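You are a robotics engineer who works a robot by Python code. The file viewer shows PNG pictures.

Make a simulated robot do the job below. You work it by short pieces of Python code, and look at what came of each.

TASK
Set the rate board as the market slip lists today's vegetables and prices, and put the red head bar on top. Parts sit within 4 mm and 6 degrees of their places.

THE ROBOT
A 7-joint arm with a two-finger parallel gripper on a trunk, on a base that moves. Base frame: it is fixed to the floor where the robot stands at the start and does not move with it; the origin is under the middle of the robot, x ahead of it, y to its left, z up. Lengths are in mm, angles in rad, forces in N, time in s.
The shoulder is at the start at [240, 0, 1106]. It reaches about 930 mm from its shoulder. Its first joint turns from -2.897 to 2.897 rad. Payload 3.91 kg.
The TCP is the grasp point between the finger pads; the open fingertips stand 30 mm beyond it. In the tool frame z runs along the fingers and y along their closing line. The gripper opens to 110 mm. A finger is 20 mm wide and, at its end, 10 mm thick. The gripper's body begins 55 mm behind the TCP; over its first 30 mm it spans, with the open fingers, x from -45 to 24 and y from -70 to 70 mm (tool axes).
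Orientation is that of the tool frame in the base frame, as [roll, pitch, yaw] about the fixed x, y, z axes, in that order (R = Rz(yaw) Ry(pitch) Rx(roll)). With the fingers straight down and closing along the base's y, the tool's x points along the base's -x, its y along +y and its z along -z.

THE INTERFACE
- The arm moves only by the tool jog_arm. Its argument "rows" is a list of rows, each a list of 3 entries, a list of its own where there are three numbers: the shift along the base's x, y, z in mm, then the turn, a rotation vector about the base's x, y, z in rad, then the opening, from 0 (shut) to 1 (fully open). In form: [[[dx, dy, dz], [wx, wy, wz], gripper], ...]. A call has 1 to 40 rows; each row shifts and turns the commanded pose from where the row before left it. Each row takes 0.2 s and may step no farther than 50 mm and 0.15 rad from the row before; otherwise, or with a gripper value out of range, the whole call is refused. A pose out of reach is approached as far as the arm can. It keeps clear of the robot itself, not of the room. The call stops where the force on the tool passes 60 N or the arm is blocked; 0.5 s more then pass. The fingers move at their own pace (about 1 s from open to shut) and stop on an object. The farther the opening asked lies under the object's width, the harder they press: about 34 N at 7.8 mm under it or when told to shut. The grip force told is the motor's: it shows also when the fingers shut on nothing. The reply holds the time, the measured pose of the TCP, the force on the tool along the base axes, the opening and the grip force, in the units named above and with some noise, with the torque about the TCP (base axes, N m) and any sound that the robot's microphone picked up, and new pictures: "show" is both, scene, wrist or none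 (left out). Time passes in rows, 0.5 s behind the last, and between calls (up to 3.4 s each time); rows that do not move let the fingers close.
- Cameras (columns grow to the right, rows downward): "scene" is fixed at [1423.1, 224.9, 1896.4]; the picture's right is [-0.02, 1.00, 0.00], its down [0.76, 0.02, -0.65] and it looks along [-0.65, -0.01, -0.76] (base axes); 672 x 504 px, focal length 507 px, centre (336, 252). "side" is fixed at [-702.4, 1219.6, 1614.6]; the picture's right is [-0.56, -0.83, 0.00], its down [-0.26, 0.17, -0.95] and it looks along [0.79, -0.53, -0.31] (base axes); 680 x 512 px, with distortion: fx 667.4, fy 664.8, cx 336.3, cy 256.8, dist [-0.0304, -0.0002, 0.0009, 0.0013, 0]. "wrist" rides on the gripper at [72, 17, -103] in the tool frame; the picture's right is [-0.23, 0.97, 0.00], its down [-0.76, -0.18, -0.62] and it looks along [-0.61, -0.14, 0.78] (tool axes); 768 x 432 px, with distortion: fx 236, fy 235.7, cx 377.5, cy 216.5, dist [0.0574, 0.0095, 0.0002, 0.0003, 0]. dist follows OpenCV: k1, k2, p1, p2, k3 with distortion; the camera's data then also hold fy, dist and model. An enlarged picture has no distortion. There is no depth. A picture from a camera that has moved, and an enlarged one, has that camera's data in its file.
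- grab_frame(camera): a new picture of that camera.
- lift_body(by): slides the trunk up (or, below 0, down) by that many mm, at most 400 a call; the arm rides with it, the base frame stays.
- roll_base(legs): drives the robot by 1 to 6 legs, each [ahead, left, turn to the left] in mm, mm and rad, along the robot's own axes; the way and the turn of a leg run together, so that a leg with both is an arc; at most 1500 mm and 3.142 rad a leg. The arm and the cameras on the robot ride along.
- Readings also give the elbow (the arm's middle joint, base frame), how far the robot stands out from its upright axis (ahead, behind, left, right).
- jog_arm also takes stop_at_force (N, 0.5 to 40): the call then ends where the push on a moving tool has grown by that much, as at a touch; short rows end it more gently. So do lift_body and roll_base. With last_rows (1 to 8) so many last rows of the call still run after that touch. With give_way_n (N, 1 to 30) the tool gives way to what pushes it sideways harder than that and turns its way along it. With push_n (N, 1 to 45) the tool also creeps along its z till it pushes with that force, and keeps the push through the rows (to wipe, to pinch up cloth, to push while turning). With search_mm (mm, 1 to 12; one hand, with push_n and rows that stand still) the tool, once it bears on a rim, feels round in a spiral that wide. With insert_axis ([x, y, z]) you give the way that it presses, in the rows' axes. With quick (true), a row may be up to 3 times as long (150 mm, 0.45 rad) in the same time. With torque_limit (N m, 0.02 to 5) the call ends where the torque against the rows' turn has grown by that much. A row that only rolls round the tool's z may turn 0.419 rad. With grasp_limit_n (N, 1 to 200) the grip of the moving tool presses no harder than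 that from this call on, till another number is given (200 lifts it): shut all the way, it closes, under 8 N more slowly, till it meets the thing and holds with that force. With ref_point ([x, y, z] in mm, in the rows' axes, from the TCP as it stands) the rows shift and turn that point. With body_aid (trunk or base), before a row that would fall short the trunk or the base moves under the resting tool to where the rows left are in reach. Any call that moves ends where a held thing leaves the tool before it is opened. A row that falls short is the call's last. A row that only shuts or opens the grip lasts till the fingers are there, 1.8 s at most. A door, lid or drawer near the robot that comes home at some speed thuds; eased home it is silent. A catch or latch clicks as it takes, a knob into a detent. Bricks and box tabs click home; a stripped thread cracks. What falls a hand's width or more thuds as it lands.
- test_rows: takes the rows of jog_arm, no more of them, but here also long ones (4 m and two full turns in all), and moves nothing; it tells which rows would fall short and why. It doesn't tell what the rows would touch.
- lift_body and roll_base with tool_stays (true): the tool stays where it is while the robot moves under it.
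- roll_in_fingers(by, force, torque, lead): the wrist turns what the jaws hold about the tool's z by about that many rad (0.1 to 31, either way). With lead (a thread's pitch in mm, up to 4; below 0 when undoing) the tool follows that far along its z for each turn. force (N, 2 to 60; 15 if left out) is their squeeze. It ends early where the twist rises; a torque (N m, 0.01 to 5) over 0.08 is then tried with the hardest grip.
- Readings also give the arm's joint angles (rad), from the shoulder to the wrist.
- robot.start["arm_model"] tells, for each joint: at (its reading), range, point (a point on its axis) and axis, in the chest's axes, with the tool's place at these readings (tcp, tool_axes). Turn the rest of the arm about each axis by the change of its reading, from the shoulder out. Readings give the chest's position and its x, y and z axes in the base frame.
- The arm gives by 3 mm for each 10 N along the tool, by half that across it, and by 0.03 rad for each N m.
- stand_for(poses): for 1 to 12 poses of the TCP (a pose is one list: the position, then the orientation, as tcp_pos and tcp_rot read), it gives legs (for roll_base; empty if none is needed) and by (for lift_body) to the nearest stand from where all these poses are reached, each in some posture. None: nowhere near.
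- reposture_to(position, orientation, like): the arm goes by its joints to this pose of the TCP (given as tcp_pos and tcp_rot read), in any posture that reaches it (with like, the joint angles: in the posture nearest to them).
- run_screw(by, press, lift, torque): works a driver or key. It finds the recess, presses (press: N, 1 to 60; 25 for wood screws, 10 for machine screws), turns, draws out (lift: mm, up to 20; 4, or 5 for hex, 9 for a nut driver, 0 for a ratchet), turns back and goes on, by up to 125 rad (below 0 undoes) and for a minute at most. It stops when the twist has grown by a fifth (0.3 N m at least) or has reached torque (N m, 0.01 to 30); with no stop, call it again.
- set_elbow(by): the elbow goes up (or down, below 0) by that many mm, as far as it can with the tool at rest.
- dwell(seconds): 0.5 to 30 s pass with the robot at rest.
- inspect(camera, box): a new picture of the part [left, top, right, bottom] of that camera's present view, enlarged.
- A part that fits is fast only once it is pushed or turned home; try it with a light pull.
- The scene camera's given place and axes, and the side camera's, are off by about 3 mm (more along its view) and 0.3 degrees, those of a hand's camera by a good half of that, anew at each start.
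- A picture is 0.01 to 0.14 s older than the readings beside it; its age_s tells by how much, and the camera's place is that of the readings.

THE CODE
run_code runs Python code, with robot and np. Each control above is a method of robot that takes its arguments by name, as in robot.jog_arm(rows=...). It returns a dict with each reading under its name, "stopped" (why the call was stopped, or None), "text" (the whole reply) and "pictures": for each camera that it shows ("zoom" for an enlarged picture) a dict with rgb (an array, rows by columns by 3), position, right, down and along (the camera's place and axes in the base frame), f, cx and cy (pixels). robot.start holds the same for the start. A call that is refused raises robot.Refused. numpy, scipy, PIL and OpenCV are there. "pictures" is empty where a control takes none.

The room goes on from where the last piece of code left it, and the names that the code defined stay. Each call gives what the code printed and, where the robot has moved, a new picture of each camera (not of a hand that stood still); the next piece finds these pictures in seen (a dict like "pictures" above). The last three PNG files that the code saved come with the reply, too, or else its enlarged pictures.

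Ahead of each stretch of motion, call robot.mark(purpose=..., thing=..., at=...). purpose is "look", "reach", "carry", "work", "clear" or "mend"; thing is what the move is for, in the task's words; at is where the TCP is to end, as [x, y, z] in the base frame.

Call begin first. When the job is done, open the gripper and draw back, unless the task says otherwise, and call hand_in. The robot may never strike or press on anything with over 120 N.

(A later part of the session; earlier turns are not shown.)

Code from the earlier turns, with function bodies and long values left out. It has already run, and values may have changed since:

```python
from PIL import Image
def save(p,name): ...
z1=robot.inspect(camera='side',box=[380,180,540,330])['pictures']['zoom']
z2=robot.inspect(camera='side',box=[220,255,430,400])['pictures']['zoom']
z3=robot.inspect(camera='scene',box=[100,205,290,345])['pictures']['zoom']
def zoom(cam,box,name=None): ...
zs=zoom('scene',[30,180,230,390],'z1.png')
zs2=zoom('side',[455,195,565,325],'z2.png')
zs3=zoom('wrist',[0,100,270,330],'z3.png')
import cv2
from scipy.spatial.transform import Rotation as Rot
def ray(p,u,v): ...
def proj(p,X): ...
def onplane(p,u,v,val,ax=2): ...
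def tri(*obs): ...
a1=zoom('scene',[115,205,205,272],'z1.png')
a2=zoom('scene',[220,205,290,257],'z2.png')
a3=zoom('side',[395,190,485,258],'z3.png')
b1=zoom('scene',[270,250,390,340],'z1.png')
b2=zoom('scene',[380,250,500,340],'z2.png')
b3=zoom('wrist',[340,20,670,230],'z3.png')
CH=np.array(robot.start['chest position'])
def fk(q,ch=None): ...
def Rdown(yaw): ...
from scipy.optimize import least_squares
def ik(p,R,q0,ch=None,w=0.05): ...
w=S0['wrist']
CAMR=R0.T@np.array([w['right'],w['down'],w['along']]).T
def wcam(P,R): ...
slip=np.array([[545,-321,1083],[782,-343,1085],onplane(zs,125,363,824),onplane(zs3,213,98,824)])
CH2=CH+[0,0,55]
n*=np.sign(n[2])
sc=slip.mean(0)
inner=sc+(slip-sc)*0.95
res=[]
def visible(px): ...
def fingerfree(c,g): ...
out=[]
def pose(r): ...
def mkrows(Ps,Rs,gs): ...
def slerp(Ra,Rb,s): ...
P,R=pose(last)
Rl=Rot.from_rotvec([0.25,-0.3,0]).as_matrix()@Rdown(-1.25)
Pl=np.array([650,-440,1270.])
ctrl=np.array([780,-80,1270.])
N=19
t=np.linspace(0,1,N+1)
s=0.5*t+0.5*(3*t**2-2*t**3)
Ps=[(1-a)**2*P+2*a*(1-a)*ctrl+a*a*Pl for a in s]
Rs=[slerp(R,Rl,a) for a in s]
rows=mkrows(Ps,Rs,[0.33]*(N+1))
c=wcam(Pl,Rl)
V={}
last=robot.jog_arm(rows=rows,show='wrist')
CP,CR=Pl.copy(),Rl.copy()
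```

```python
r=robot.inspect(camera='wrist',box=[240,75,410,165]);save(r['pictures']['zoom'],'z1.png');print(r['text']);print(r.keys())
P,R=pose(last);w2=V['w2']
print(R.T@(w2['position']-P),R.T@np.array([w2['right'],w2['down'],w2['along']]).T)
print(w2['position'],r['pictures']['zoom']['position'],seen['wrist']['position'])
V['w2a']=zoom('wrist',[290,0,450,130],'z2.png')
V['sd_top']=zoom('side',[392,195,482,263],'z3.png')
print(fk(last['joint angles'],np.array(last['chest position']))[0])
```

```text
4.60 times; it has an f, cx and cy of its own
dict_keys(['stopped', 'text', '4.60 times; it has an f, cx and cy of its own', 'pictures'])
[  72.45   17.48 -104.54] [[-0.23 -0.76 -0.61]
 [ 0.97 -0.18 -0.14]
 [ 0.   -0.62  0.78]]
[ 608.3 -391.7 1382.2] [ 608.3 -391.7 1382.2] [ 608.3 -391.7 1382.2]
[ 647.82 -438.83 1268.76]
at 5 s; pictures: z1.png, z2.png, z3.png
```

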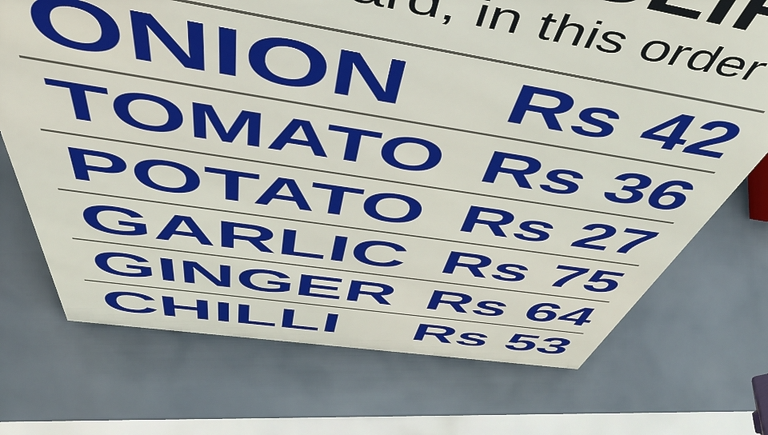

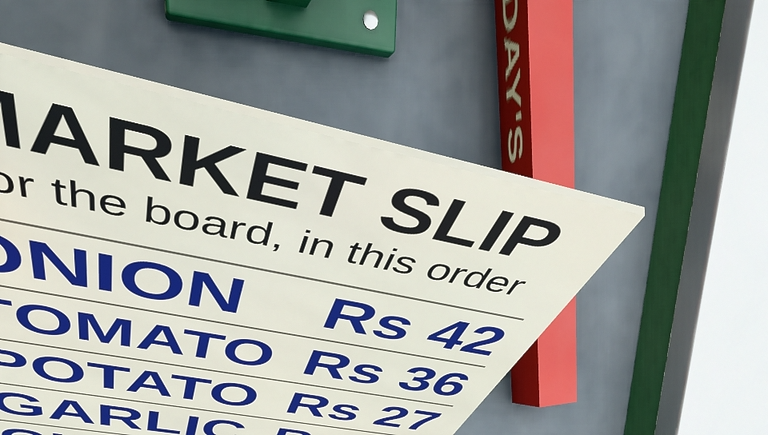

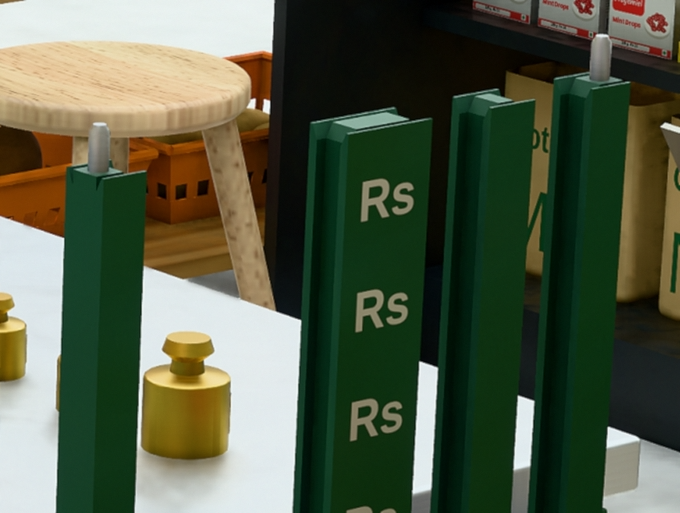

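```python
for k in ['w1','w1a','w1b','w1c']: print(V[k]['position'],V[k]['right']*1000,V[k]['along']*1000)
print(w['position'],w['right']*1000,w['along']*1000)
Cm=np.array([w2['right'],w2['down'],w2['along']]).T
print('cmd-based',Rl.T@(w2['position']-Pl))
print(Rot.from_matrix(R@Rl.T).as_rotvec()*1000, Rot.from_matrix(Cm@CAMR.T@Rl.T).as_rotvec()*1000)
print(tri((a2,302,177),(V['sd_top'],99,124)),tri((a1,68,127),(V['sd_top'],602,36)))
```

```text
[ 444.   160.2 1395.1] [227.4 973.8   0.8] [ 606.8 -141.  -782.2]
[ 444.   160.2 1395.1] [227.4 973.8   0.8] [ 606.8 -141.  -782.2]
[ 444.   160.2 1395.1] [227.4 973.8   0.8] [ 606.8 -141.  -782.2]
[ 444.   160.2 1395.1] [227.4 973.8   0.8] [ 606.8 -141.  -782.2]
[ 443.7  159.5 1337.4] [226.5 974.   -0.9] [ 608.2 -142.1 -781. ]
cmd-based [  74.62   15.49 -104.18]
[-2.21  1.68  1.88] [1.42 1.26 2.23]
(array([ 707.77,   36.4 , 1155.58]), [2.63, 2.63]) (array([ 707.14, -224.82, 1154.75]), [3.46, 3.46])
at 5 s; pictures: none, as the robot has not moved
```

```python
CP=np.array([648.3,-438.4,1269.3])
RW=Rdown(-np.pi/2)
def curve(pts,rad=60):
    pts=[np.array(p,float) for p in pts];out=[pts[0]]
    rads=rad if hasattr(rad,'__len__') else [rad]*(len(pts)-2)
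    for i in range(1,len(pts)-1):
        a,b,c=pts[i-1:i+2];la=np.linalg.norm(a-b);lc=np.linalg.norm(c-b)
        ra=min(rads[i-1],la*(0.5 if i>1 else 1));rc=min(rads[i-1],lc*(0.5 if i<len(pts)-2 else 1))
        A=b+(a-b)/la*ra;C=b+(c-b)/lc*rc
        out+=[(1-s)**2*A+2*s*(1-s)*b+s*s*C for s in np.linspace(0,1,20)]
    out.append(pts[-1]);return np.array(out)
def plan(pts,R1=None,g=None,rad=60,vmax=47,acc=14,dec=10,rs=(0,1),P0=None,Ra=None):
    P0=CP if P0 is None else P0;Ra=CR if Ra is None else Ra;R1=Ra if R1 is None else R1
    c=curve([P0]+list(pts),rad);L=np.r_[0,np.cumsum(np.linalg.norm(np.diff(c,axis=0),axis=1))]
    N=1
    while True:
        v=np.array([min(vmax,acc*(i+1),dec*(N-i)) for i in range(N)],float)
        if v.sum()>=L[-1]: break
        N+=1
    s=np.r_[0,np.cumsum(v)]/v.sum()
    Ps=np.stack([np.interp(s*L[-1],L,c[:,k]) for k in range(3)],1)
    Rs=[slerp(Ra,R1,np.clip((a-rs[0])/(rs[1]-rs[0]),0,1)) for a in s]
    gs=[g(p,a) if callable(g) else g for p,a in zip(Ps,s)]
    return mkrows(Ps,Rs,gs)
LOG=[]
def run(rows,quiet=False,**kw):
    global CP,CR,last
    last=robot.jog_arm(rows=rows,**kw)
    for r in rows:
        CP=CP+r[0];CR=Rot.from_rotvec(r[1]).as_matrix()@CR
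    P,R=pose(last);LOG.append((CP.copy(),CR.copy(),{k:v for k,v in last.items() if k!='pictures'}))
    extra=[l for l in last['text'].split('\n') if not l.startswith(('time_s','tcp_','wrist_f','ft_','finger_gap','gripper_f','joint','elbow','trunk','robot x','stands','chest'))]
    print('t',last['time_s'],'cmd',CP,'err',P-CP,'rerr',Rot.from_matrix(R@CR.T).as_rotvec()*1000,'F',last['wrist_force'],'gap',last['finger_gap'],last['gripper_force'],'elbow',last['elbow'],'stop',last['stopped'],extra)
    if last['stopped']: CP,CR=P,R
    return last
robot.mark(purpose='reach',thing='CHILLI name tile',at=[761,463,982])
rows=plan([[715,-250,1255],[707,0,1235]],RW,0.33,rad=150)
tr=robot.test_rows(rows=rows);print(tr['text'])
if 'every row' in tr['text']:
    run(rows,show='wrist');print(last['joint angles'])
    V['w3']=last['pictures']['wrist'];print(RW.T@(V['w3']['position']-CP))
    print(proj(V['w3'],[[707,36,1155],[707,-224,1155],[707,-100,1138]]))
```

```text
every row is in reach
t 8.4 cmd [ 707.    0. 1235.] err [-0.7  0.2  0.3] rerr [2.   0.59 0.2 ] F [-0.1, 1.4, 0.0] gap 35.8 0.0 elbow [455.0, -234.2, 1332.1] stop None []
[0.939, 2.026, -1.246, 1.644, -1.075, 1.827, -0.724]
[  70.9   15.6 -104.2]
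[[366.9   94.78]
 [415.54 299.1 ]
 [398.67 223.53]]
at 8 s; pictures: scene, wrist, side
```

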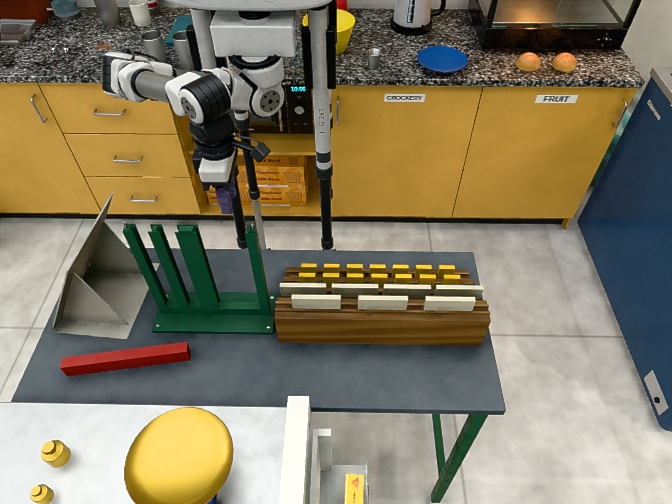

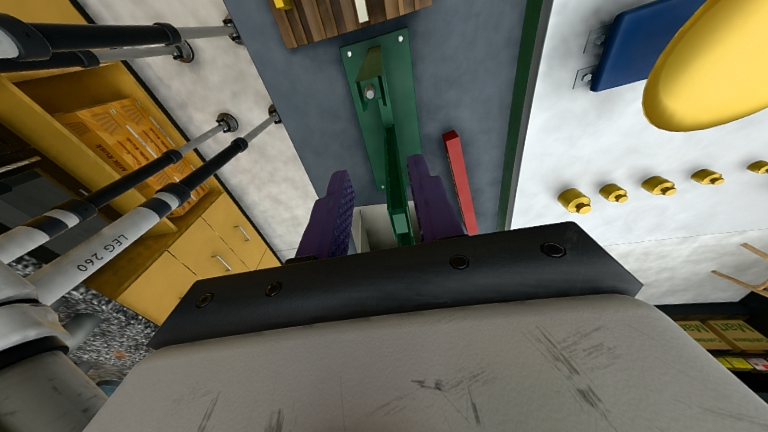

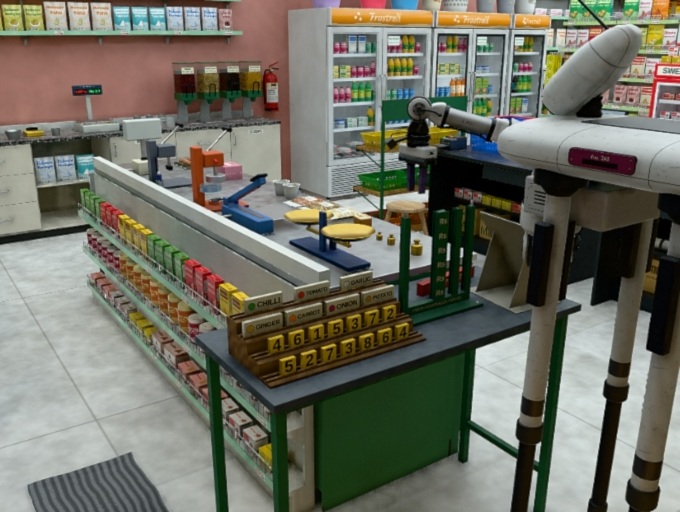

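```python
V['w3a']=zoom('wrist',[305,55,433,127],'z1.png')
V['w3b']=zoom('wrist',[325,150,495,246],'z2.png')
V['w3c']=zoom('wrist',[260,0,516,144],'z3.png')
```

```text
at 8 s; pictures: z1.png, z2.png, z3.png
```

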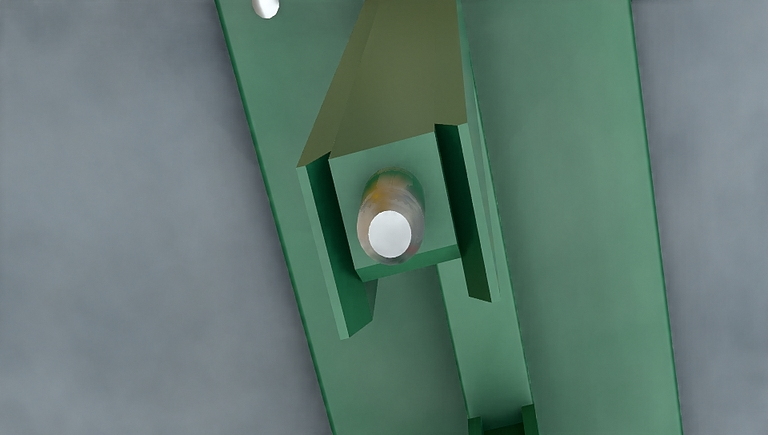

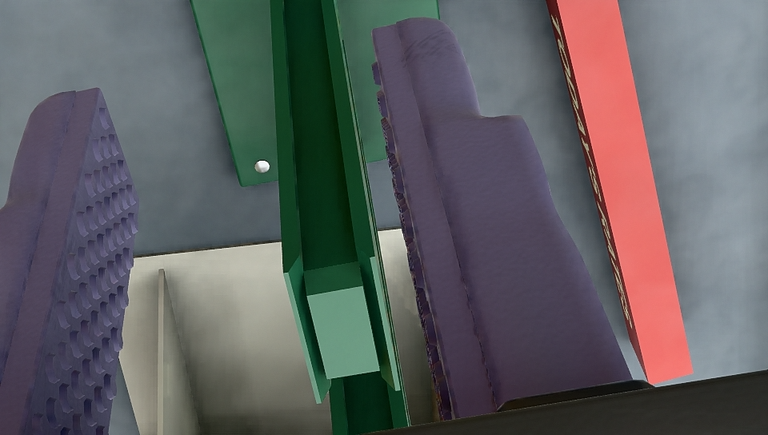

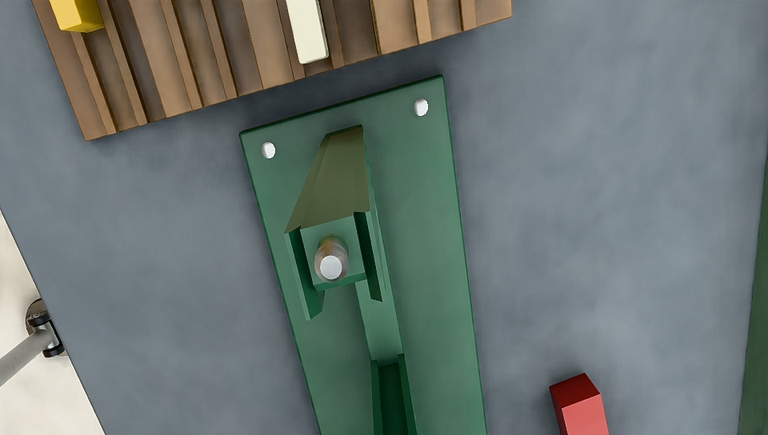

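```python
V['sc3']=zoom('scene',[170,165,282,249],'z1.png')
V['sd3']=zoom('side',[380,150,493,235],'z2.png')
```

```text
at 8 s; pictures: z1.png, z2.png
```

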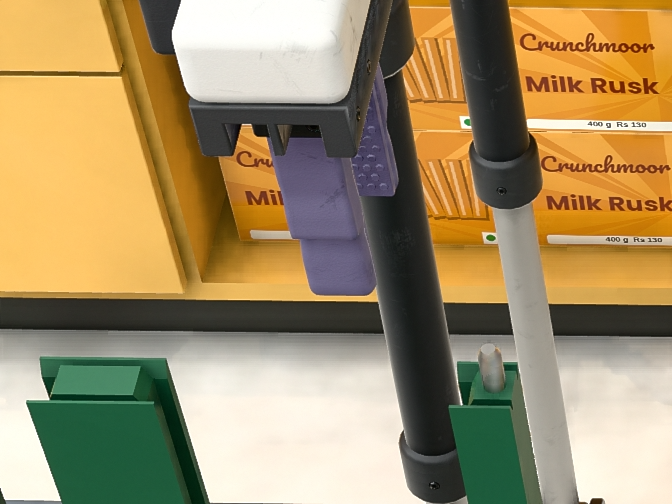

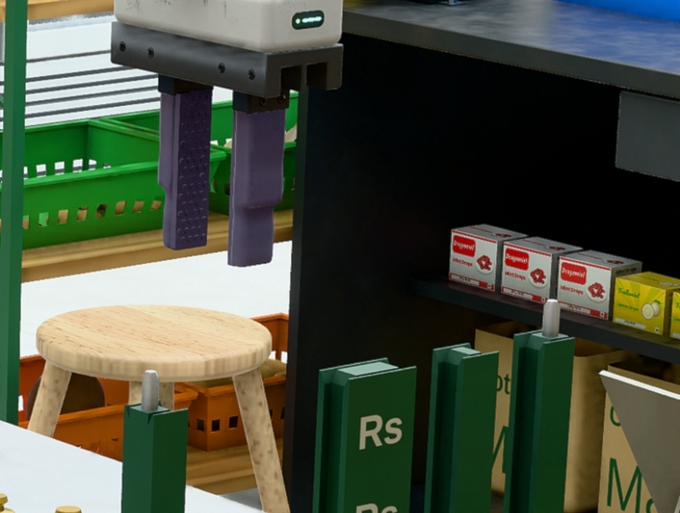

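```python
V.update(z1=z1,z2=z2,z3=z3,zs=zs,zs2=zs2,zs3=zs3,a1=a1,a2=a2,a3=a3,b1=b1,b2=b2,b3=b3)
CAM={}
for k in ['z3','zs','a1','a2','b1','b2','sc3']: CAM[k]='scene'
for k in ['z1','z2','zs2','a3','sd_top','sd3']: CAM[k]='side'
for k in ['zs3','b3']: CAM[k]='W0'
CAM['w2a']='W2'
for k in ['w3a','w3b','w3c']: CAM[k]='W3'
OBS={
'pinA':dict(w3a=(390,234),a2=(302,177),sd_top=(99,124)),
'pinD':dict(a1=(68,127),sd_top=(602,36)),
'Af+':dict(w3a=(296,168),a2=(348,198)),
'Af-':dict(w3a=(340,339),a2=(252,197),sd_top=(146,171)),
'Ab+':dict(w3a=(467,123),a2=(337,272),sd_top=(66,167)),
'Ab-':dict(w3a=(499,301),a2=(239,271)),
'Acf+':dict(w3a=(329,158),a2=(345,211)),'Acb+':dict(w3a=(434,132),a2=(338,256)),
'Acb-':dict(w3a=(457,245),a2=(277,256)),'Acf-':dict(w3a=(355,269),a2=(286,211)),
'Bf+':dict(w3b=(284,274),a1=(618,149),sd_top=(347,133)),
'Bf-':dict(w3b=(316,403),a1=(461,147),sd_top=(432,119)),
'Bb+':dict(w3b=(378,257),a1=(602,207),sd_top=(310,123)),
'Bb-':dict(w3b=(401,390),a1=(444,206),sd_top=(395,108)),
'Bcf+':dict(w3b=(307,295),a1=(586,159)),'Bcb+':dict(w3b=(364,286),a1=(576,194)),
'Bcb-':dict(w3b=(379,370),a1=(473,193)),'Bcf-':dict(w3b=(327,378),a1=(485,158)),
'Cf+':dict(a1=(348,146),sd_top=(491,107)),'Cf-':dict(a1=(263,145),sd_top=(535,100)),
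'Cb+':dict(a1=(330,204),sd_top=(453,96)),'Cb-':dict(a1=(243,203),sd_top=(498,89)),
'Df+':dict(a1=(151,143),sd_top=(591,87)),'Db+':dict(a1=(129,201),sd_top=(553,77)),
'sf+':dict(w3c=(268,150),z3=(609,330),zs3=(656,113)),
'sb+':dict(w3c=(421,107),z3=(596,436),zs3=(676,175)),
'sf-':dict(w3b=(262,166),z3=(235,325),z1=(398,417),zs3=(449,158)),
'sb-':dict(z3=(204,430),w2a=(371,20)),
'slipfar':dict(zs=(161,218),zs2=(223,66),w2a=(644,207)),
'r1t0f-':dict(b1=(177,76),b3=(126,208),z2=(611,243)),
'r1t0f+':dict(b1=(261,77),b3=(169,198),z2=(574,252)),
'r1t6f+':dict(b2=(416,87),b3=(620,91),z2=(200,364)),
'r1t6f-':dict(b2=(330,86),b3=(560,104),z2=(246,351)),
'r2t0f-':dict(b1=(164,128),b3=(139,282),z2=(569,183)),
'r2t6f+':dict(b2=(447,140),b3=(627,177),z2=(161,292)),
'r3t0f-':dict(b1=(57,184),b3=(112,361),z2=(564,120),w3c=(300,64)),
'r3t3f+':dict(b2=(576,200),b3=(686,252),z2=(78,241)),
'r4t0f-':dict(b1=(124,250),b3=(162,426),z2=(494,73)),
'r4t2f+':dict(b2=(531,263),b3=(642,344),z2=(84,168)),
'bar+f':dict(zs=(449,389),w3c=(561,408)),'bar+b':dict(zs=(458,411),w3c=(600,395)),
'bar-f':dict(zs=(147,427),w2a=(540,407),w3b=(649,384)),'bar-b':dict(zs=(144,450),w2a=(577,402),w3b=(693,374)),
}
# points fixed in the tool: (picture, station, tool point, pixel, sigma mm)
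STA={'W3':(np.array([707,0,1235.]),RW)}
TOBS=[('sc3','W3',(0,28,30),(343,295),1.0),('sd3','W3',(0,18,30),(191.5,247.5),1.0),
      ('w3b','W3',(9,-18,29),(98,88),0.7),('w3b','W3',(9,18,29),(373,30),0.7)]
def corr(p,cam,C):
    q=dict(p);M=np.array([p['right'],p['down'],p['along']]).T
    if cam in('scene','side'):
        M2=Rot.from_rotvec(C[cam][3:]/1000).as_matrix()@M;pos=p['position']+C[cam][:3]
    else:
        s=C.get(cam,np.zeros(6));m=C['mount']
        M2=Rot.from_rotvec(s[3:]/1000).as_matrix()@M@Rot.from_rotvec(m[3:]/1000).as_matrix();pos=p['position']+M@m[:3]+s[:3]
    q.update(position=pos,right=M2[:,0],down=M2[:,1],along=M2[:,2]);return q
CAMT=np.array([72.3,16.0,-104.4])
def bundle(verbose=True):
    cams=['scene','side','mount']+sorted({c for c in CAM.values() if c[0]=='W'})
    names=list(OBS);X0=np.array([tri(*[(V[k],*uv) for k,uv in OBS[n].items()])[0] for n in names])
    def unpack(x): return {c:x[6*i:6*i+6] for i,c in enumerate(cams)},x[6*len(cams):].reshape(-1,3)
    def f(x):
        C,X=unpack(x);r=[]
        for c in cams:
            sg=[3.5]*3+[5.2]*3 if c in('scene','side') else [1.7]*3+[3]*3 if c=='mount' else [0.7]*3+[1.5]*3
            r.append(C[c]/sg)
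        cc={k:corr(V[k],CAM[k],C) for k in CAM}
        for k in CAM:
            idx=[i for i,n in enumerate(names) if k in OBS[n]]
            if idx: r.append(((proj(cc[k],X[idx])-[OBS[names[i]][k] for i in idx])/1.3).ravel())
        for k,st,tp,uv,sg in TOBS:
            wk=[a for a in CAM if CAM[a]==st][0];p=V[wk];M=np.array([p['right'],p['down'],p['along']]).T
            Rt=Rot.from_rotvec(C[st][3:]/1000).as_matrix()@M@CAMR.T
            Xw=p['position']+C[st][:3]+Rt@(np.array(tp)-CAMT)
            r.append((proj(cc[k],Xw)[0]-uv)*((Xw-cc[k]['position'])@cc[k]['along'])/cc[k]['f']/sg)
        return np.concatenate(r)
    s=least_squares(f,np.r_[np.zeros(6*len(cams)),X0.ravel()],loss='soft_l1',f_scale=1.5)
    C,X=unpack(s.x)
    if verbose:
        print('rms',np.sqrt(np.mean(s.fun**2)),'max',np.abs(s.fun).max(),'tool res',s.fun[-2*len(TOBS):])
        for c in cams: print(c,C[c])
    return C,dict(zip(names,X))
C,X=bundle()
for n in X: print(n,X[n])
```

```text
rms 0.6221189122726366 max 6.7161511211253355 tool res [ 0.51  0.57 -0.36  0.48  2.27  0.06 -0.44  0.58]
scene [ 1.21 -0.36  1.53 -4.75 -1.47 -2.95]
side [-0.53 -1.82 -2.3  -0.47  1.35  2.54]
mount [-0.33 -0.57  0.75 -2.73 -1.4  -1.89]
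W0 [ 0.31 -0.3   0.26  0.07 -0.67 -0.07]
W2 [-0.54 -0.24 -0.29 -0.    1.63 -0.03]
W3 [ 0.16  0.74  0.06 -0.15 -0.09  0.29]
pinA [ 708.5    35.84 1153.36]
pinD [ 708.3  -225.25 1153.74]
Af+ [ 697.49   42.27 1135.4 ]
Af- [ 697.45   21.4  1135.46]
Ab+ [ 719.43   42.29 1135.44]
Ab- [ 719.17   21.24 1135.28]
Acf+ [ 701.89   42.43 1135.94]
Acb+ [ 715.28   42.3  1136.06]
Acb- [ 715.26   29.17 1135.85]
Acf- [ 701.66   29.32 1135.51]
Bf+ [ 697.63  -79.83 1136.12]
Bf- [ 697.13 -123.85 1135.63]
Bb+ [ 719.75  -80.12 1135.81]
Bb- [ 719.29 -124.06 1135.48]
Bcf+ [ 701.51  -87.93 1135.72]
Bcb+ [ 715.34  -87.81 1136.3 ]
Bcb- [ 714.69 -116.57 1135.37]
Bcf- [ 701.28 -116.23 1135.35]
Cf+ [ 697.62 -155.44 1136.06]
Cf- [ 697.44 -179.34 1135.83]
Cb+ [ 719.4  -155.27 1135.89]
Cb- [ 719.09 -179.52 1135.58]
Df+ [ 697.93 -210.42 1136.79]
Db+ [ 719.67 -210.62 1136.44]
sf+ [664.12  42.   834.35]
sb+ [753.99  41.73 833.74]
sf- [ 663.39 -231.96  833.64]
sb- [ 753.17 -232.68  833.4 ]
slipfar [ 783.3  -342.57 1085.34]
r1t0f- [583.75 114.85 873.19]
r1t0f+ [584.3  154.15 873.95]
r1t6f+ [584.08 512.91 871.98]
r1t6f- [584.   472.57 871.34]
r2t0f- [641.43 114.5  907.23]
r2t6f+ [642.04 513.05 906.9 ]
r3t0f- [698.71  74.93 940.17]
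r3t3f+ [699.53 553.09 939.3 ]
r4t0f- [757.15 110.07 974.45]
r4t2f+ [757.38 517.84 973.67]
bar+f [ 815.91 -139.56  861.79]
bar+b [ 840.81 -133.72  864.73]
bar-f [ 862.17 -417.94  862.44]
bar-b [ 886.96 -413.42  863.87]
at 8 s; pictures: none, as the robot has not moved
```

```python
def cv(k): return corr(V[k],CAM[k],C)
ZT=[872.6,906.6,940.0,974.0]
raw={ # row, picture, top face corners f-, f+, b+, b-
'4a':(0,'b1',[(177,76),(261,77),(262,95),(175,93)]),'6a':(0,'b1',[(304,78),(389,79),(389,96),(304,95)]),
'8':(0,'b1',[(433,79),(517,80),(518,98),(433,97)]),'3a':(0,'b1',[(561,81),(646,82),(647,100),(562,99)]),
'7a':(0,'b2',[(73,82),(159,84),(160,102),(74,100)]),'2a':(0,'b2',[(202,84),(288,85),(290,104),(204,103)]),
'5a':(0,'b2',[(330,86),(416,87),(420,106),(333,105)]),
'2b':(1,'b1',[(164,128),(252,129),(253,149),(162,148)]),'7b':(1,'b1',[(298,130),(387,131),(387,151),(298,150)]),
'3b':(1,'b1',[(433,132),(522,133),(523,153),(433,152)]),'5b':(1,'b1',[(567,134),(657,135),(658,155),(568,154)]),
'1':(1,'b2',[(86,135),(177,137),(178,157),(87,156)]),'6b':(1,'b2',[(221,137),(311,138),(314,159),(223,158)]),
'4b':(1,'b2',[(356,139),(447,140),(451,161),(360,160)]),
'POTATO':(2,'b1',[(57,184),(315,188),(315,210),(54,207)]),'ONION':(2,'b1',[(346,188),(606,192),(607,214),(346,210)]),
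'CARROT':(2,'b2',[(22,192),(283,196),(286,218),(23,215)]),'GINGER':(2,'b2',[(314,196),(576,200),(580,223),(317,219)]),
'GARLIC':(3,'b1',[(124,250),(395,254),(396,277),(121,274)]),
'CHILLI':(3,'b2',[(256,260),(531,263),(536,288),(259,285)])}
T={}
for n,(row,k,uv) in raw.items():
    q=np.array([onplane(cv(k),u,v,ZT[row]) for u,v in uv]);T[n]=q.mean(0)
    print(n,T[n],'w',(q[1,1]+q[2,1]-q[0,1]-q[3,1])/2,'t',(q[2,0]+q[3,0]-q[0,0]-q[1,0])/2)
q=np.array([onplane(cv('b1'),496,255,974),onplane(cv('b1'),496,279,974),onplane(cv('b2'),155,259,974),onplane(cv('b2'),157,283,974)]);T['TOMATO']=q.mean(0);print(q)
print('chilli back at rail',onplane(cv('b2'),517,341,769.5,0),'rail end',onplane(cv('b2'),616,343,770.5,0),onplane(cv('b2'),610,317,756,0))
print('Rs rows',[onplane(cv('z1'),u,v,698,0)[2] for u,v in [(283,141),(281,191),(278,241),(275,290),(273,338),(271,385)]])
print('channel floor',onplane(cv('z3'),490,372,719.5,0),'base top',onplane(cv('z3'),490,392,719.5,0))
print('5a bottom',onplane(cv('z2'),200,409,584,0),onplane(cv('z2'),200,364,584,0),'chilli',onplane(cv('z2'),86,209,757,0))
```

```text
4a [588.61 134.54 872.6 ] w 39.88986152211814 t 10.516603538453921
6a [588.84 194.08 872.6 ] w 39.58283449438072 t 10.203831304432697
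8 [588.92 253.99 872.6 ] w 39.29232354210305 t 10.792649398331776
3a [589.3  313.81 872.6 ] w 39.46236806882939 t 10.778060285590698
7a [589.37 373.42 872.6 ] w 39.83014856367623 t 10.769875980173993
2a [589.74 433.39 872.6 ] w 39.80583504417967 t 11.350209317203507
5a [590.11 492.9  872.6 ] w 39.973507782342836 t 11.328691814099557
2b [646.84 134.24 906.6 ] w 39.72964388124504 t 11.261818531647918
7b [647.13 194.02 906.6 ] w 39.44658909554461 t 11.247208317227717
3b [647.42 253.92 906.6 ] w 39.60402866490837 t 11.232634773435962
5b [647.72 313.5  906.6 ] w 39.76255417181491 t 11.218081528528614
1 [647.87 373.31 906.6 ] w 40.12411193695357 t 11.488742662608786
6b [648.02 432.91 906.6 ] w 39.86151755022459 t 11.749500063548055
4b [648.3  492.85 906.6 ] w 40.01884247875938 t 11.72833894896462
POTATO [704.58 129.49 940.  ] w 109.47519948046306 t 11.839118952705121
ONION [704.83 252.04 940.  ] w 109.52115549924814 t 11.543109134199199
CARROT [705.33 375.11 940.  ] w 109.76077225458624 t 11.772108646425409
GINGER [705.82 497.72 940.  ] w 109.543895294777 t 11.999694900873749
GARLIC [762.8  164.26 974.  ] w 108.93205680735159 t 11.482147131387535
CHILLI [763.53 463.22 974.  ] w 109.21194586429971 t 12.127142790201788
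[[757.19 258.81 974.  ]
 [768.89 258.68 974.  ]
 [757.59 368.42 974.  ]
 [769.26 368.35 974.  ]]
chilli back at rail [769.5  517.73 936.82] rail end [770.5  557.29 937.7 ] [756.   558.03 935.11]
Rs rows [np.float64(1106.8928754604663), np.float64(1061.773223725264), np.float64(1016.1972962877552), np.float64(970.9230248222899), np.float64(925.7369416601726), np.float64(880.8746651378274)]
channel floor [719.5  -33.17 859.86] base top [719.5  -36.95 834.83]
5a bottom [584.   513.71 834.05] [584.   512.67 871.42] chilli [757.   518.05 937.91]
at 8 s; pictures: none, as the robot has not moved
```

```python
print('risers',[onplane(cv('z2'),u,v,557.5,1) for u,v in [(127,378),(85,315),(52,238)]])
GO=0.235
tp=T['CHILLI']
rows=plan([[tp[0],tp[1],1170],[tp[0],tp[1],1025]],RW,GO,rad=130)
tr=robot.test_rows(rows=rows);print(tr['text'])
def box(c,sz):
    return np.array([[c[0]+a*sz[0]/2,c[1]+b*sz[1]/2,c[2]-d*sz[2]] for d in(0,1) for a,b in((-1,-1),(-1,1),(1,1),(1,-1))])
def draw(p,boxes,name,pts=()):
    im=np.ascontiguousarray(p['rgb'].astype(np.uint8)).copy()
    for B in boxes:
        if np.any((B-p['position'])@p['along']<20): continue
        px=(proj(p,B)*16).astype(int)
        for i,j in[(0,1),(1,2),(2,3),(3,0),(0,4),(1,5),(2,6),(3,7)]: cv2.line(im,tuple(map(int,px[i])),tuple(map(int,px[j])),(255,0,255),1,cv2.LINE_AA,4)
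    for q in pts:
        u,v=proj(p,q)[0];cv2.drawMarker(im,(int(round(u)),int(round(v))),(0,255,255),cv2.MARKER_CROSS,7,1)
    Image.fromarray(im).save(name)
def tsz(n): return (12,110 if n.isalpha() else 40,45)
if 'every row' in tr['text']:
    run(rows);print(last['joint angles'])
    V['w4a']=zoom('wrist',[210,45,560,242]);CAM['w4a']='W4';print(RW.T@(V['w4a']['position']-CP))
    save(V['w4a'],'z1.png')
    draw(cv('w4a'),[box(T[n],tsz(n)) for n in T],'z2.png')
```

```text
risers [array([616.76, 557.5 , 858.56]), array([684.71, 557.5 , 883.65]), array([738.32, 557.5 , 928.96])]
every row is in reach
t 12.0 cmd [ 763.53  463.22 1025.  ] err [-0.33  0.68 -0.3 ] rerr [2.   0.59 0.2 ] F [0.9, 0.1, -0.4] gap 26.2 0.0 elbow [555.6, 163.2, 1214.7] stop None []
[-0.382, 1.716, -1.7, 0.689, -1.379, 1.599, -0.504]
[  73.28   15.87 -102.8 ]
at 12 s; pictures: scene, wrist, side, z1.png, z2.png
```

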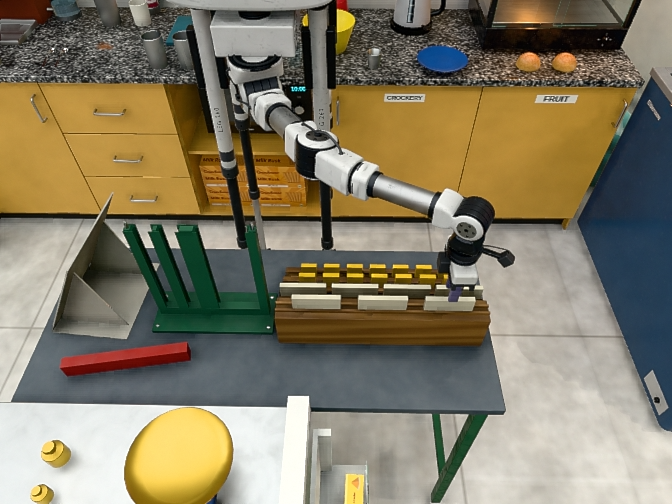

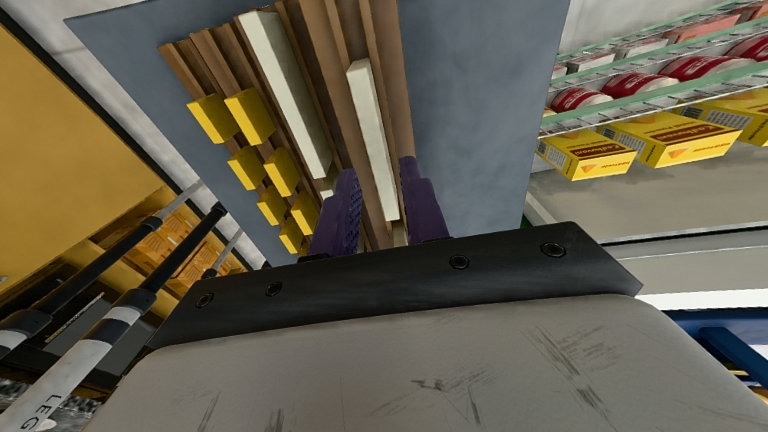

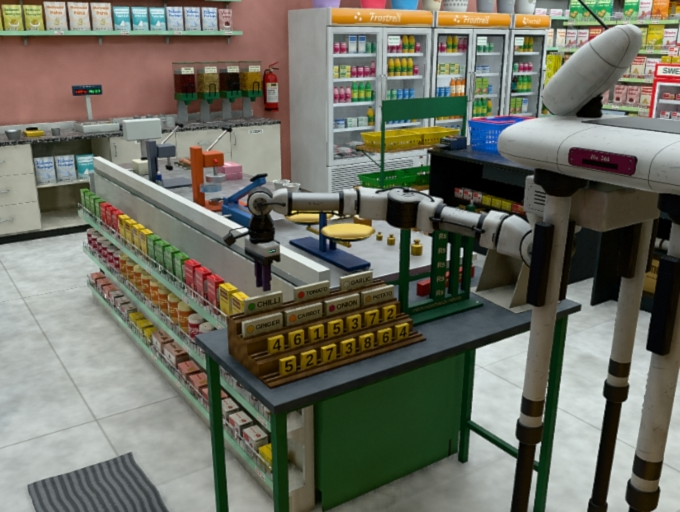

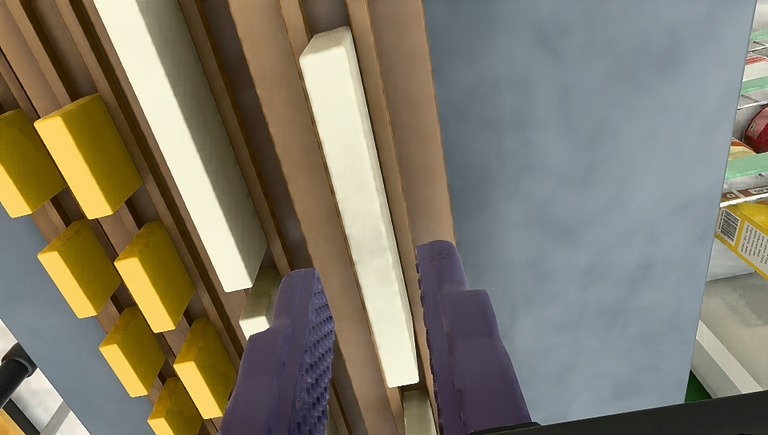

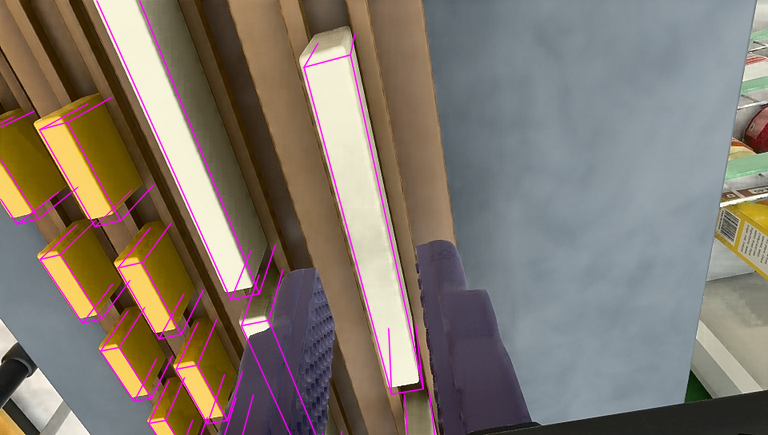

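```python
V['sc4']=zoom('scene',[395,250,507,334]);CAM['sc4']='scene'
V['sd4']=zoom('side',[215,265,328,350]);CAM['sd4']='side'
def fing(P,R,g):
    return [np.array([P+R@np.array([a*10,s*(g/2+5+b*5),30-d*22]) for d in(0,1) for a,b in((-1,-1),(-1,1),(1,1),(1,-1))]) for s in(-1,1)]
draw(cv('sc4'),fing(CP,CR,26.2)+[box(T['CHILLI'],tsz('CHILLI'))],'z1.png')
draw(cv('sd4'),fing(CP,CR,26.2)+[box(T['CHILLI'],tsz('CHILLI'))],'z2.png')
V['w4b']=zoom('wrist',[150,0,420,152],'z3.png');CAM['w4b']='W4'
```

```text
at 12 s; pictures: z1.png, z2.png, z3.png
```

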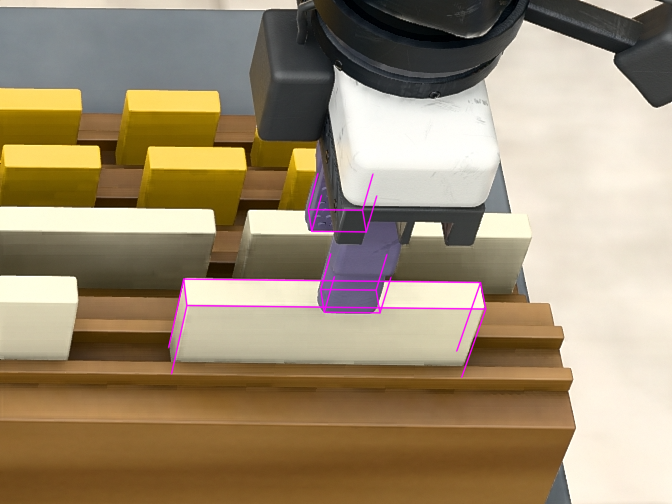

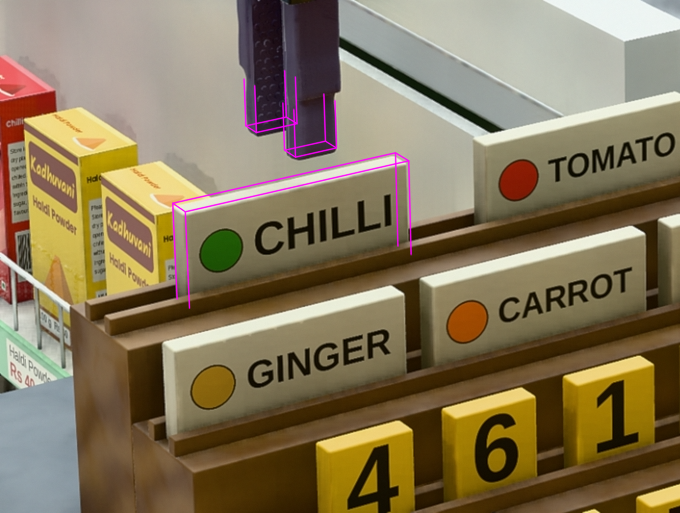

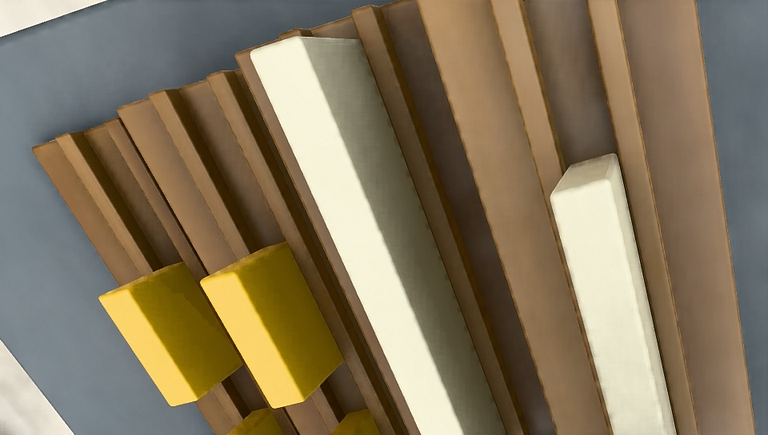

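```python
def plan(pts,R1=None,g=None,rad=60,vmax=48,acc=11,rs=(0,1),P0=None,Ra=None,vlim=None):
    P0=CP if P0 is None else P0;Ra=CR if Ra is None else Ra;R1=Ra if R1 is None else R1
    c=curve([P0]+list(pts),rad);L=np.r_[0,np.cumsum(np.linalg.norm(np.diff(c,axis=0),axis=1))]
    n=max(int(L[-1]/1.5),8);s=np.linspace(0,L[-1],n+1);ds=s[1]
    c=np.stack([np.interp(s,L,c[:,k]) for k in range(3)],1)
    from scipy.ndimage import uniform_filter1d
    tg=np.gradient(c,ds,axis=0);kap=uniform_filter1d(np.linalg.norm(np.gradient(tg,ds,axis=0),axis=1),11)
    v=np.minimum(vmax,np.sqrt(acc/np.maximum(kap,1e-6)))
    if vlim: v=np.minimum(v,[vlim(p,a,L[-1]-a) for p,a in zip(c,s)])
    v[0]=v[-1]=0
    for i in range(1,n+1): v[i]=min(v[i],np.sqrt(v[i-1]**2+2*acc*ds))
    for i in range(n-1,-1,-1): v[i]=min(v[i],np.sqrt(v[i+1]**2+2*acc*ds))
    t=np.r_[0,np.cumsum(2*ds/(v[1:]+v[:-1]))];N=int(np.ceil(t[-1]))
    si=np.interp(np.linspace(0,t[-1],N+1),t,s)
    Ps=np.stack([np.interp(si,s,c[:,k]) for k in range(3)],1);u=si/L[-1]
    Rs=[slerp(Ra,R1,np.clip((a-rs[0])/(rs[1]-rs[0]),0,1)) for a in u]
    return mkrows(Ps,Rs,[g(p,a) if callable(g) else g for p,a in zip(Ps,u)])
BX=708.4;CY=[-29.3,-139.7,-195.0];TOP=1135.8;HOV=1193.
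def aabb_dist(a,b): return np.linalg.norm(np.maximum(0,np.maximum(a[0]-b[1],b[0]-a[1])))
BOARD=[np.array([[697,21,822],[720,43,1136]]),np.array([[704,31.5,1136],[713,40,1154]]),np.array([[697,-124,822],[720,-80,1136]]),
       np.array([[697,-179.5,822],[720,-155.4,1136]]),np.array([[697,-232,822],[720,-210.5,1136]]),np.array([[704,-229.5,1136],[713,-221,1154]])]
def clearance(rows,held=None,P0=None,stop=8):
    Ps=(CP if P0 is None else P0)+np.r_[np.zeros((1,3)),np.cumsum([r[0] for r in rows],0)]
    Ps=np.concatenate([np.linspace(a,b,5) for a,b in zip(Ps[:-1],Ps[1:])])
    parts=[np.array([[-29,-12,-30],[29,12,55]]),np.array([[-70,-45,55],[70,24,85]]),np.array([[-70,-85,85],[70,105,250]])]
    if held: wd=tsz(held)[1]/2;parts.append(np.array([[-6,-wd,-51],[6,wd,-6]]))
    obs=BOARD+[np.array([T[n]-[6,tsz(n)[1]/2,150],T[n]+[6,tsz(n)[1]/2,0]]) for n in T if n!=held and n not in DONE]
    m=1e9
    for p in Ps:
        if np.linalg.norm((p-Ps[-1])[:2])<stop or np.linalg.norm((p-Ps[0])[:2])<1: continue
        m=min(m,min(aabb_dist(a+p,o) for a in parts for o in obs))
    return round(m,1)
DONE=[]
def carry_rows(n,col,P0=None,zend=HOV):
    p=CP if P0 is None else P0
    zt=1248 if col==0 else 1238
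    if p[1]>230: pts=[[p[0],p[1],p[2]+110],[p[0]*0.3+BX*0.7,max(110,p[1]-330),zt],[BX,CY[col],zt]];rad=[65,90,40]
    else: pts=[[p[0],p[1],zt],[BX,CY[col],zt]];rad=[70 if col==0 else 130,40]
    return plan(pts+[[BX,CY[col],zend]],RW,0.0,rad=rad,P0=p,vlim=lambda q,a,b: 12 if a<12 else (12 if (b<100 and q[2]<1200) else 99))
for n in T:
    print(n,[ (len(rr),clearance(rr,n,T[n]+[0,0,6])) for col in ([0] if n.isalpha() else [1,2]) for rr in [carry_rows(n,col,T[n]+[0,0,6])]],end='; ')
print()
Z=[[0,0,0],[0,0,0]]
n='CHILLI'
run(plan([T[n]+[0,0,6]],RW,GO)+[Z+[0.0]])
```

```text
4a [(21, np.float64(38.8)), (22, np.float64(25.8))]; 6a [(22, np.float64(39.1)), (23, np.float64(26.3))]; 8 [(21, np.float64(23.8)), (22, np.float64(24.1))]; 3a [(21, np.float64(23.0)), (23, np.float64(23.5))]; 7a [(22, np.float64(22.9)), (23, np.float64(23.1))]; 2a [(23, np.float64(22.9)), (24, np.float64(22.9))]; 5a [(25, np.float64(21.2)), (26, np.float64(21.5))]; 2b [(20, np.float64(38.6)), (21, np.float64(25.9))]; 7b [(21, np.float64(37.3)), (22, np.float64(26.5))]; 3b [(20, np.float64(23.3)), (21, np.float64(22.1))]; 5b [(21, np.float64(22.6)), (22, np.float64(21.8))]; 1 [(22, np.float64(21.5)), (23, np.float64(21.9))]; 6b [(23, np.float64(21.6)), (24, np.float64(22.0))]; 4b [(24, np.float64(22.3)), (25, np.float64(22.3))]; POTATO [(18, np.float64(28.3))]; ONION [(18, np.float64(21.1))]; CARROT [(20, np.float64(15.5))]; GINGER [(22, np.float64(16.6))]; GARLIC [(18, np.float64(31.9))]; CHILLI [(21, np.float64(31.5))]; TOMATO [(18, np.float64(31.5))]; 
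t 14.0 cmd [763.53 463.22 980.  ] err [-0.43  0.98  0.  ] rerr [2.   2.59 2.21] F [-3.6, 0.2, 1.1] gap 11.0 34.0 elbow [563.9, 165.6, 1191.1] stop None []
at 14 s; pictures: scene, wrist, side
```

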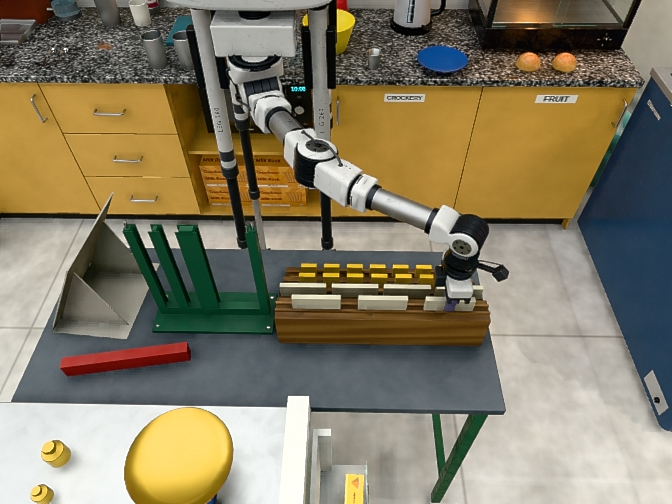

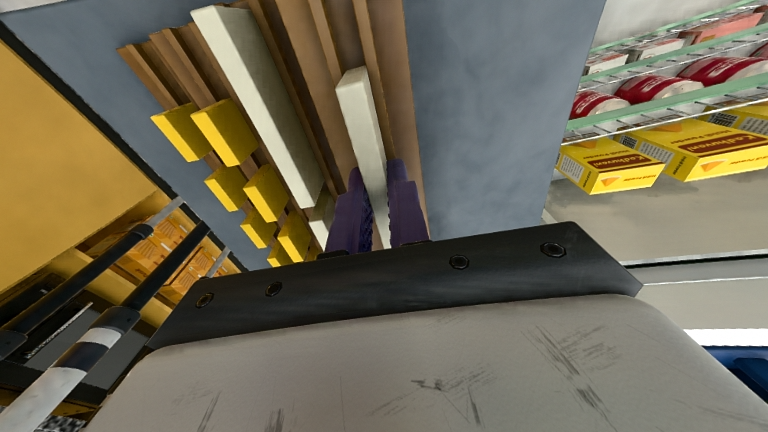

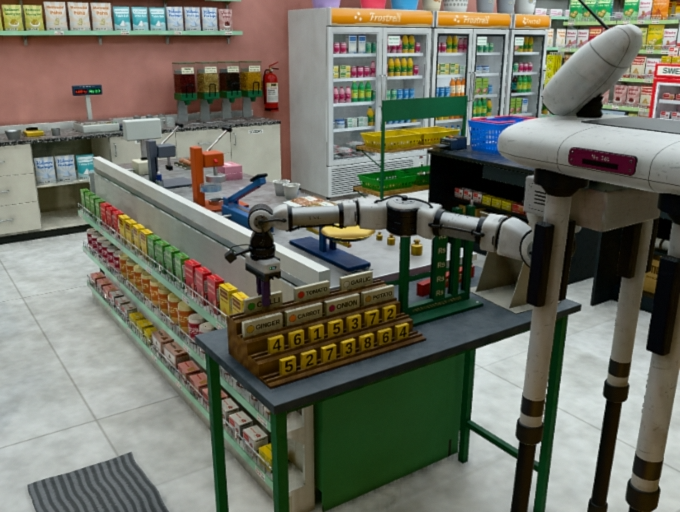

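```python
robot.mark(purpose='carry',thing='CHILLI name tile',at=[BX,CY[0],1112])
rows=carry_rows('CHILLI',0)
tr=robot.test_rows(rows=rows);print(tr['text'])
if 'every row' in tr['text']:
    run(rows);print(last['joint angles'])
    V['w5']=zoom('wrist',[250,50,520,202],'z1.png');print(RW.T@(V['w5']['position']-CP))
    p=zoom('scene',[170,190,282,274]);draw(corr(p,'scene',C),[box(CP-[0,0,6],tsz('CHILLI'))],'z2.png')
    p=zoom('side',[385,170,485,245]);draw(corr(p,'side',C),[box(CP-[0,0,6],tsz('CHILLI'))],'z3.png')
```

```text
every row is in reach
t 18.6 cmd [ 708.4  -29.3 1193. ] err [-1.5 -0.2 -0.6] rerr [2.   0.59 0.2 ] F [0.4, -0.2, -0.7] gap 10.9 33.6 elbow [447.6, -261.4, 1300.7] stop None []
[1.002, 1.939, -1.267, 1.717, -1.152, 1.796, -0.75]
[  70.8   16.6 -104.2]
at 19 s; pictures: scene, wrist, side, z1.png, z2.png, z3.png
```

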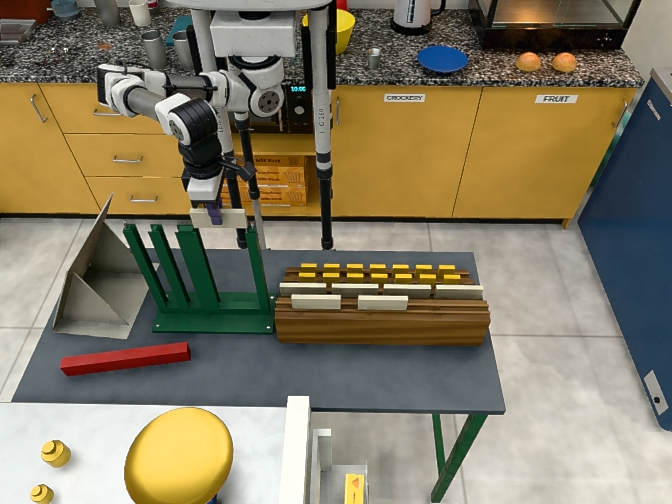

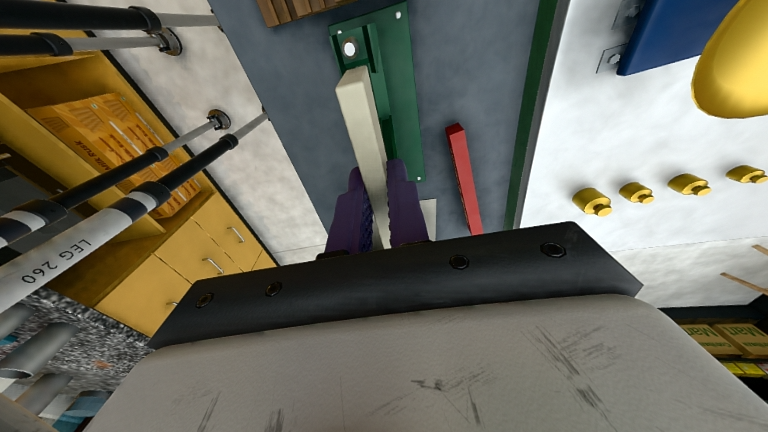

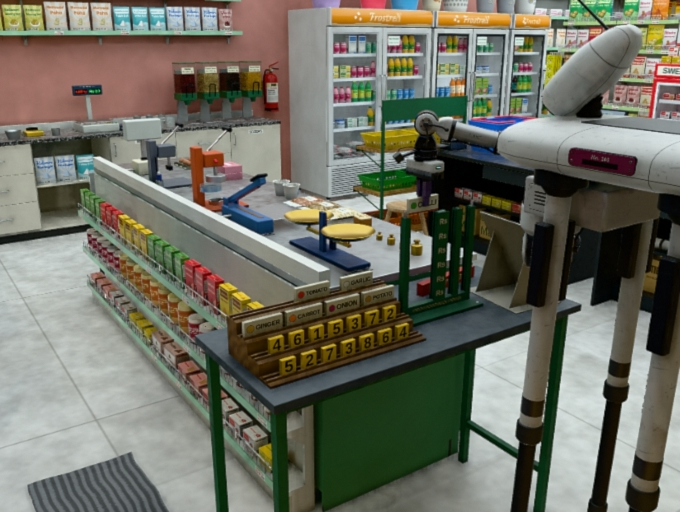

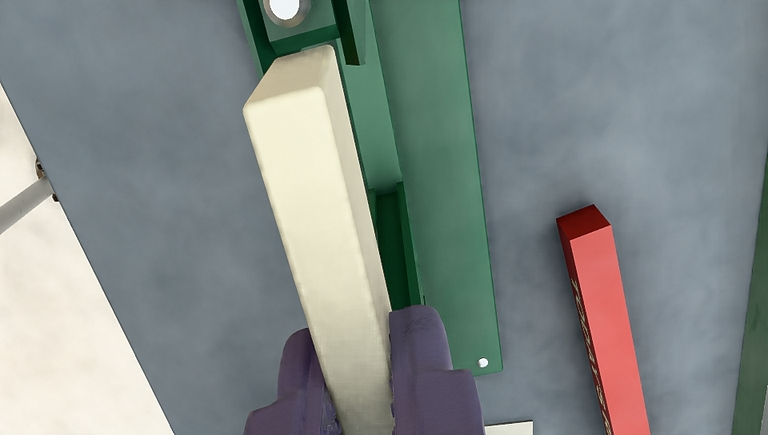

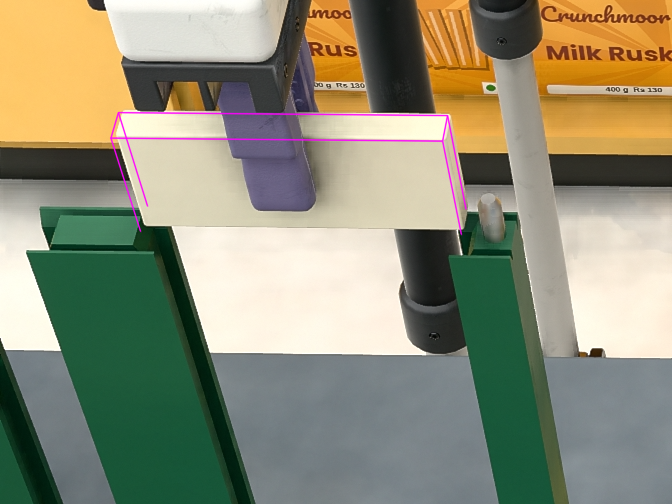

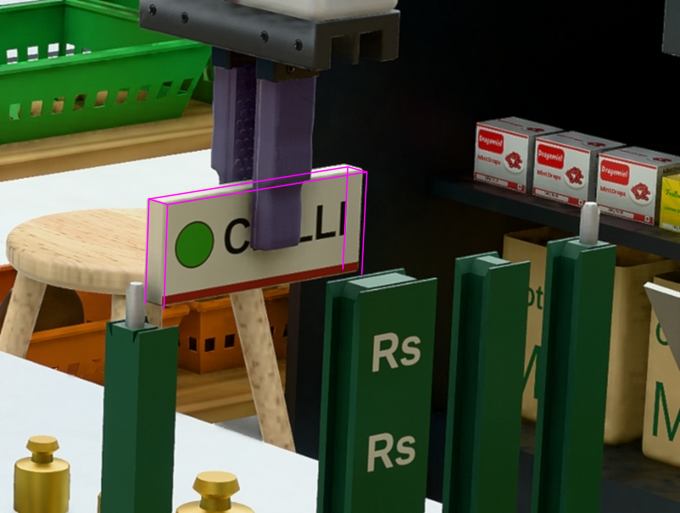

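```python
p=corr(V['w5'],'W5',C)
print((onplane(p,277,58,1143)+onplane(p,331,44,1143))/2,(onplane(p,271,40,1135.8)+onplane(p,337,25,1135.8))/2)
rows=[[[1.2,-0.6,-5],[0,0,0],0.0]]+[[[0,0,-19],[0,0,0],0.0]]*4
run(rows,stop_at_force=14)
p=zoom('wrist',[250,0,520,152],'z1.png')
p=zoom('side',[385,170,485,245],'z2.png')
```

```text
[ 708.89   26.04 1143.  ] [ 709.02   28.33 1135.8 ]
t 22.2 cmd [ 709.6  -29.9 1112. ] err [-0.6 -0.4 -0.2] rerr [2.   0.59 0.2 ] F [-0.5, -2.7, -0.6] gap 10.9 33.7 elbow [450.5, -279.1, 1263.5] stop None []
at 22 s; pictures: scene, wrist, side, z1.png, z2.png
```

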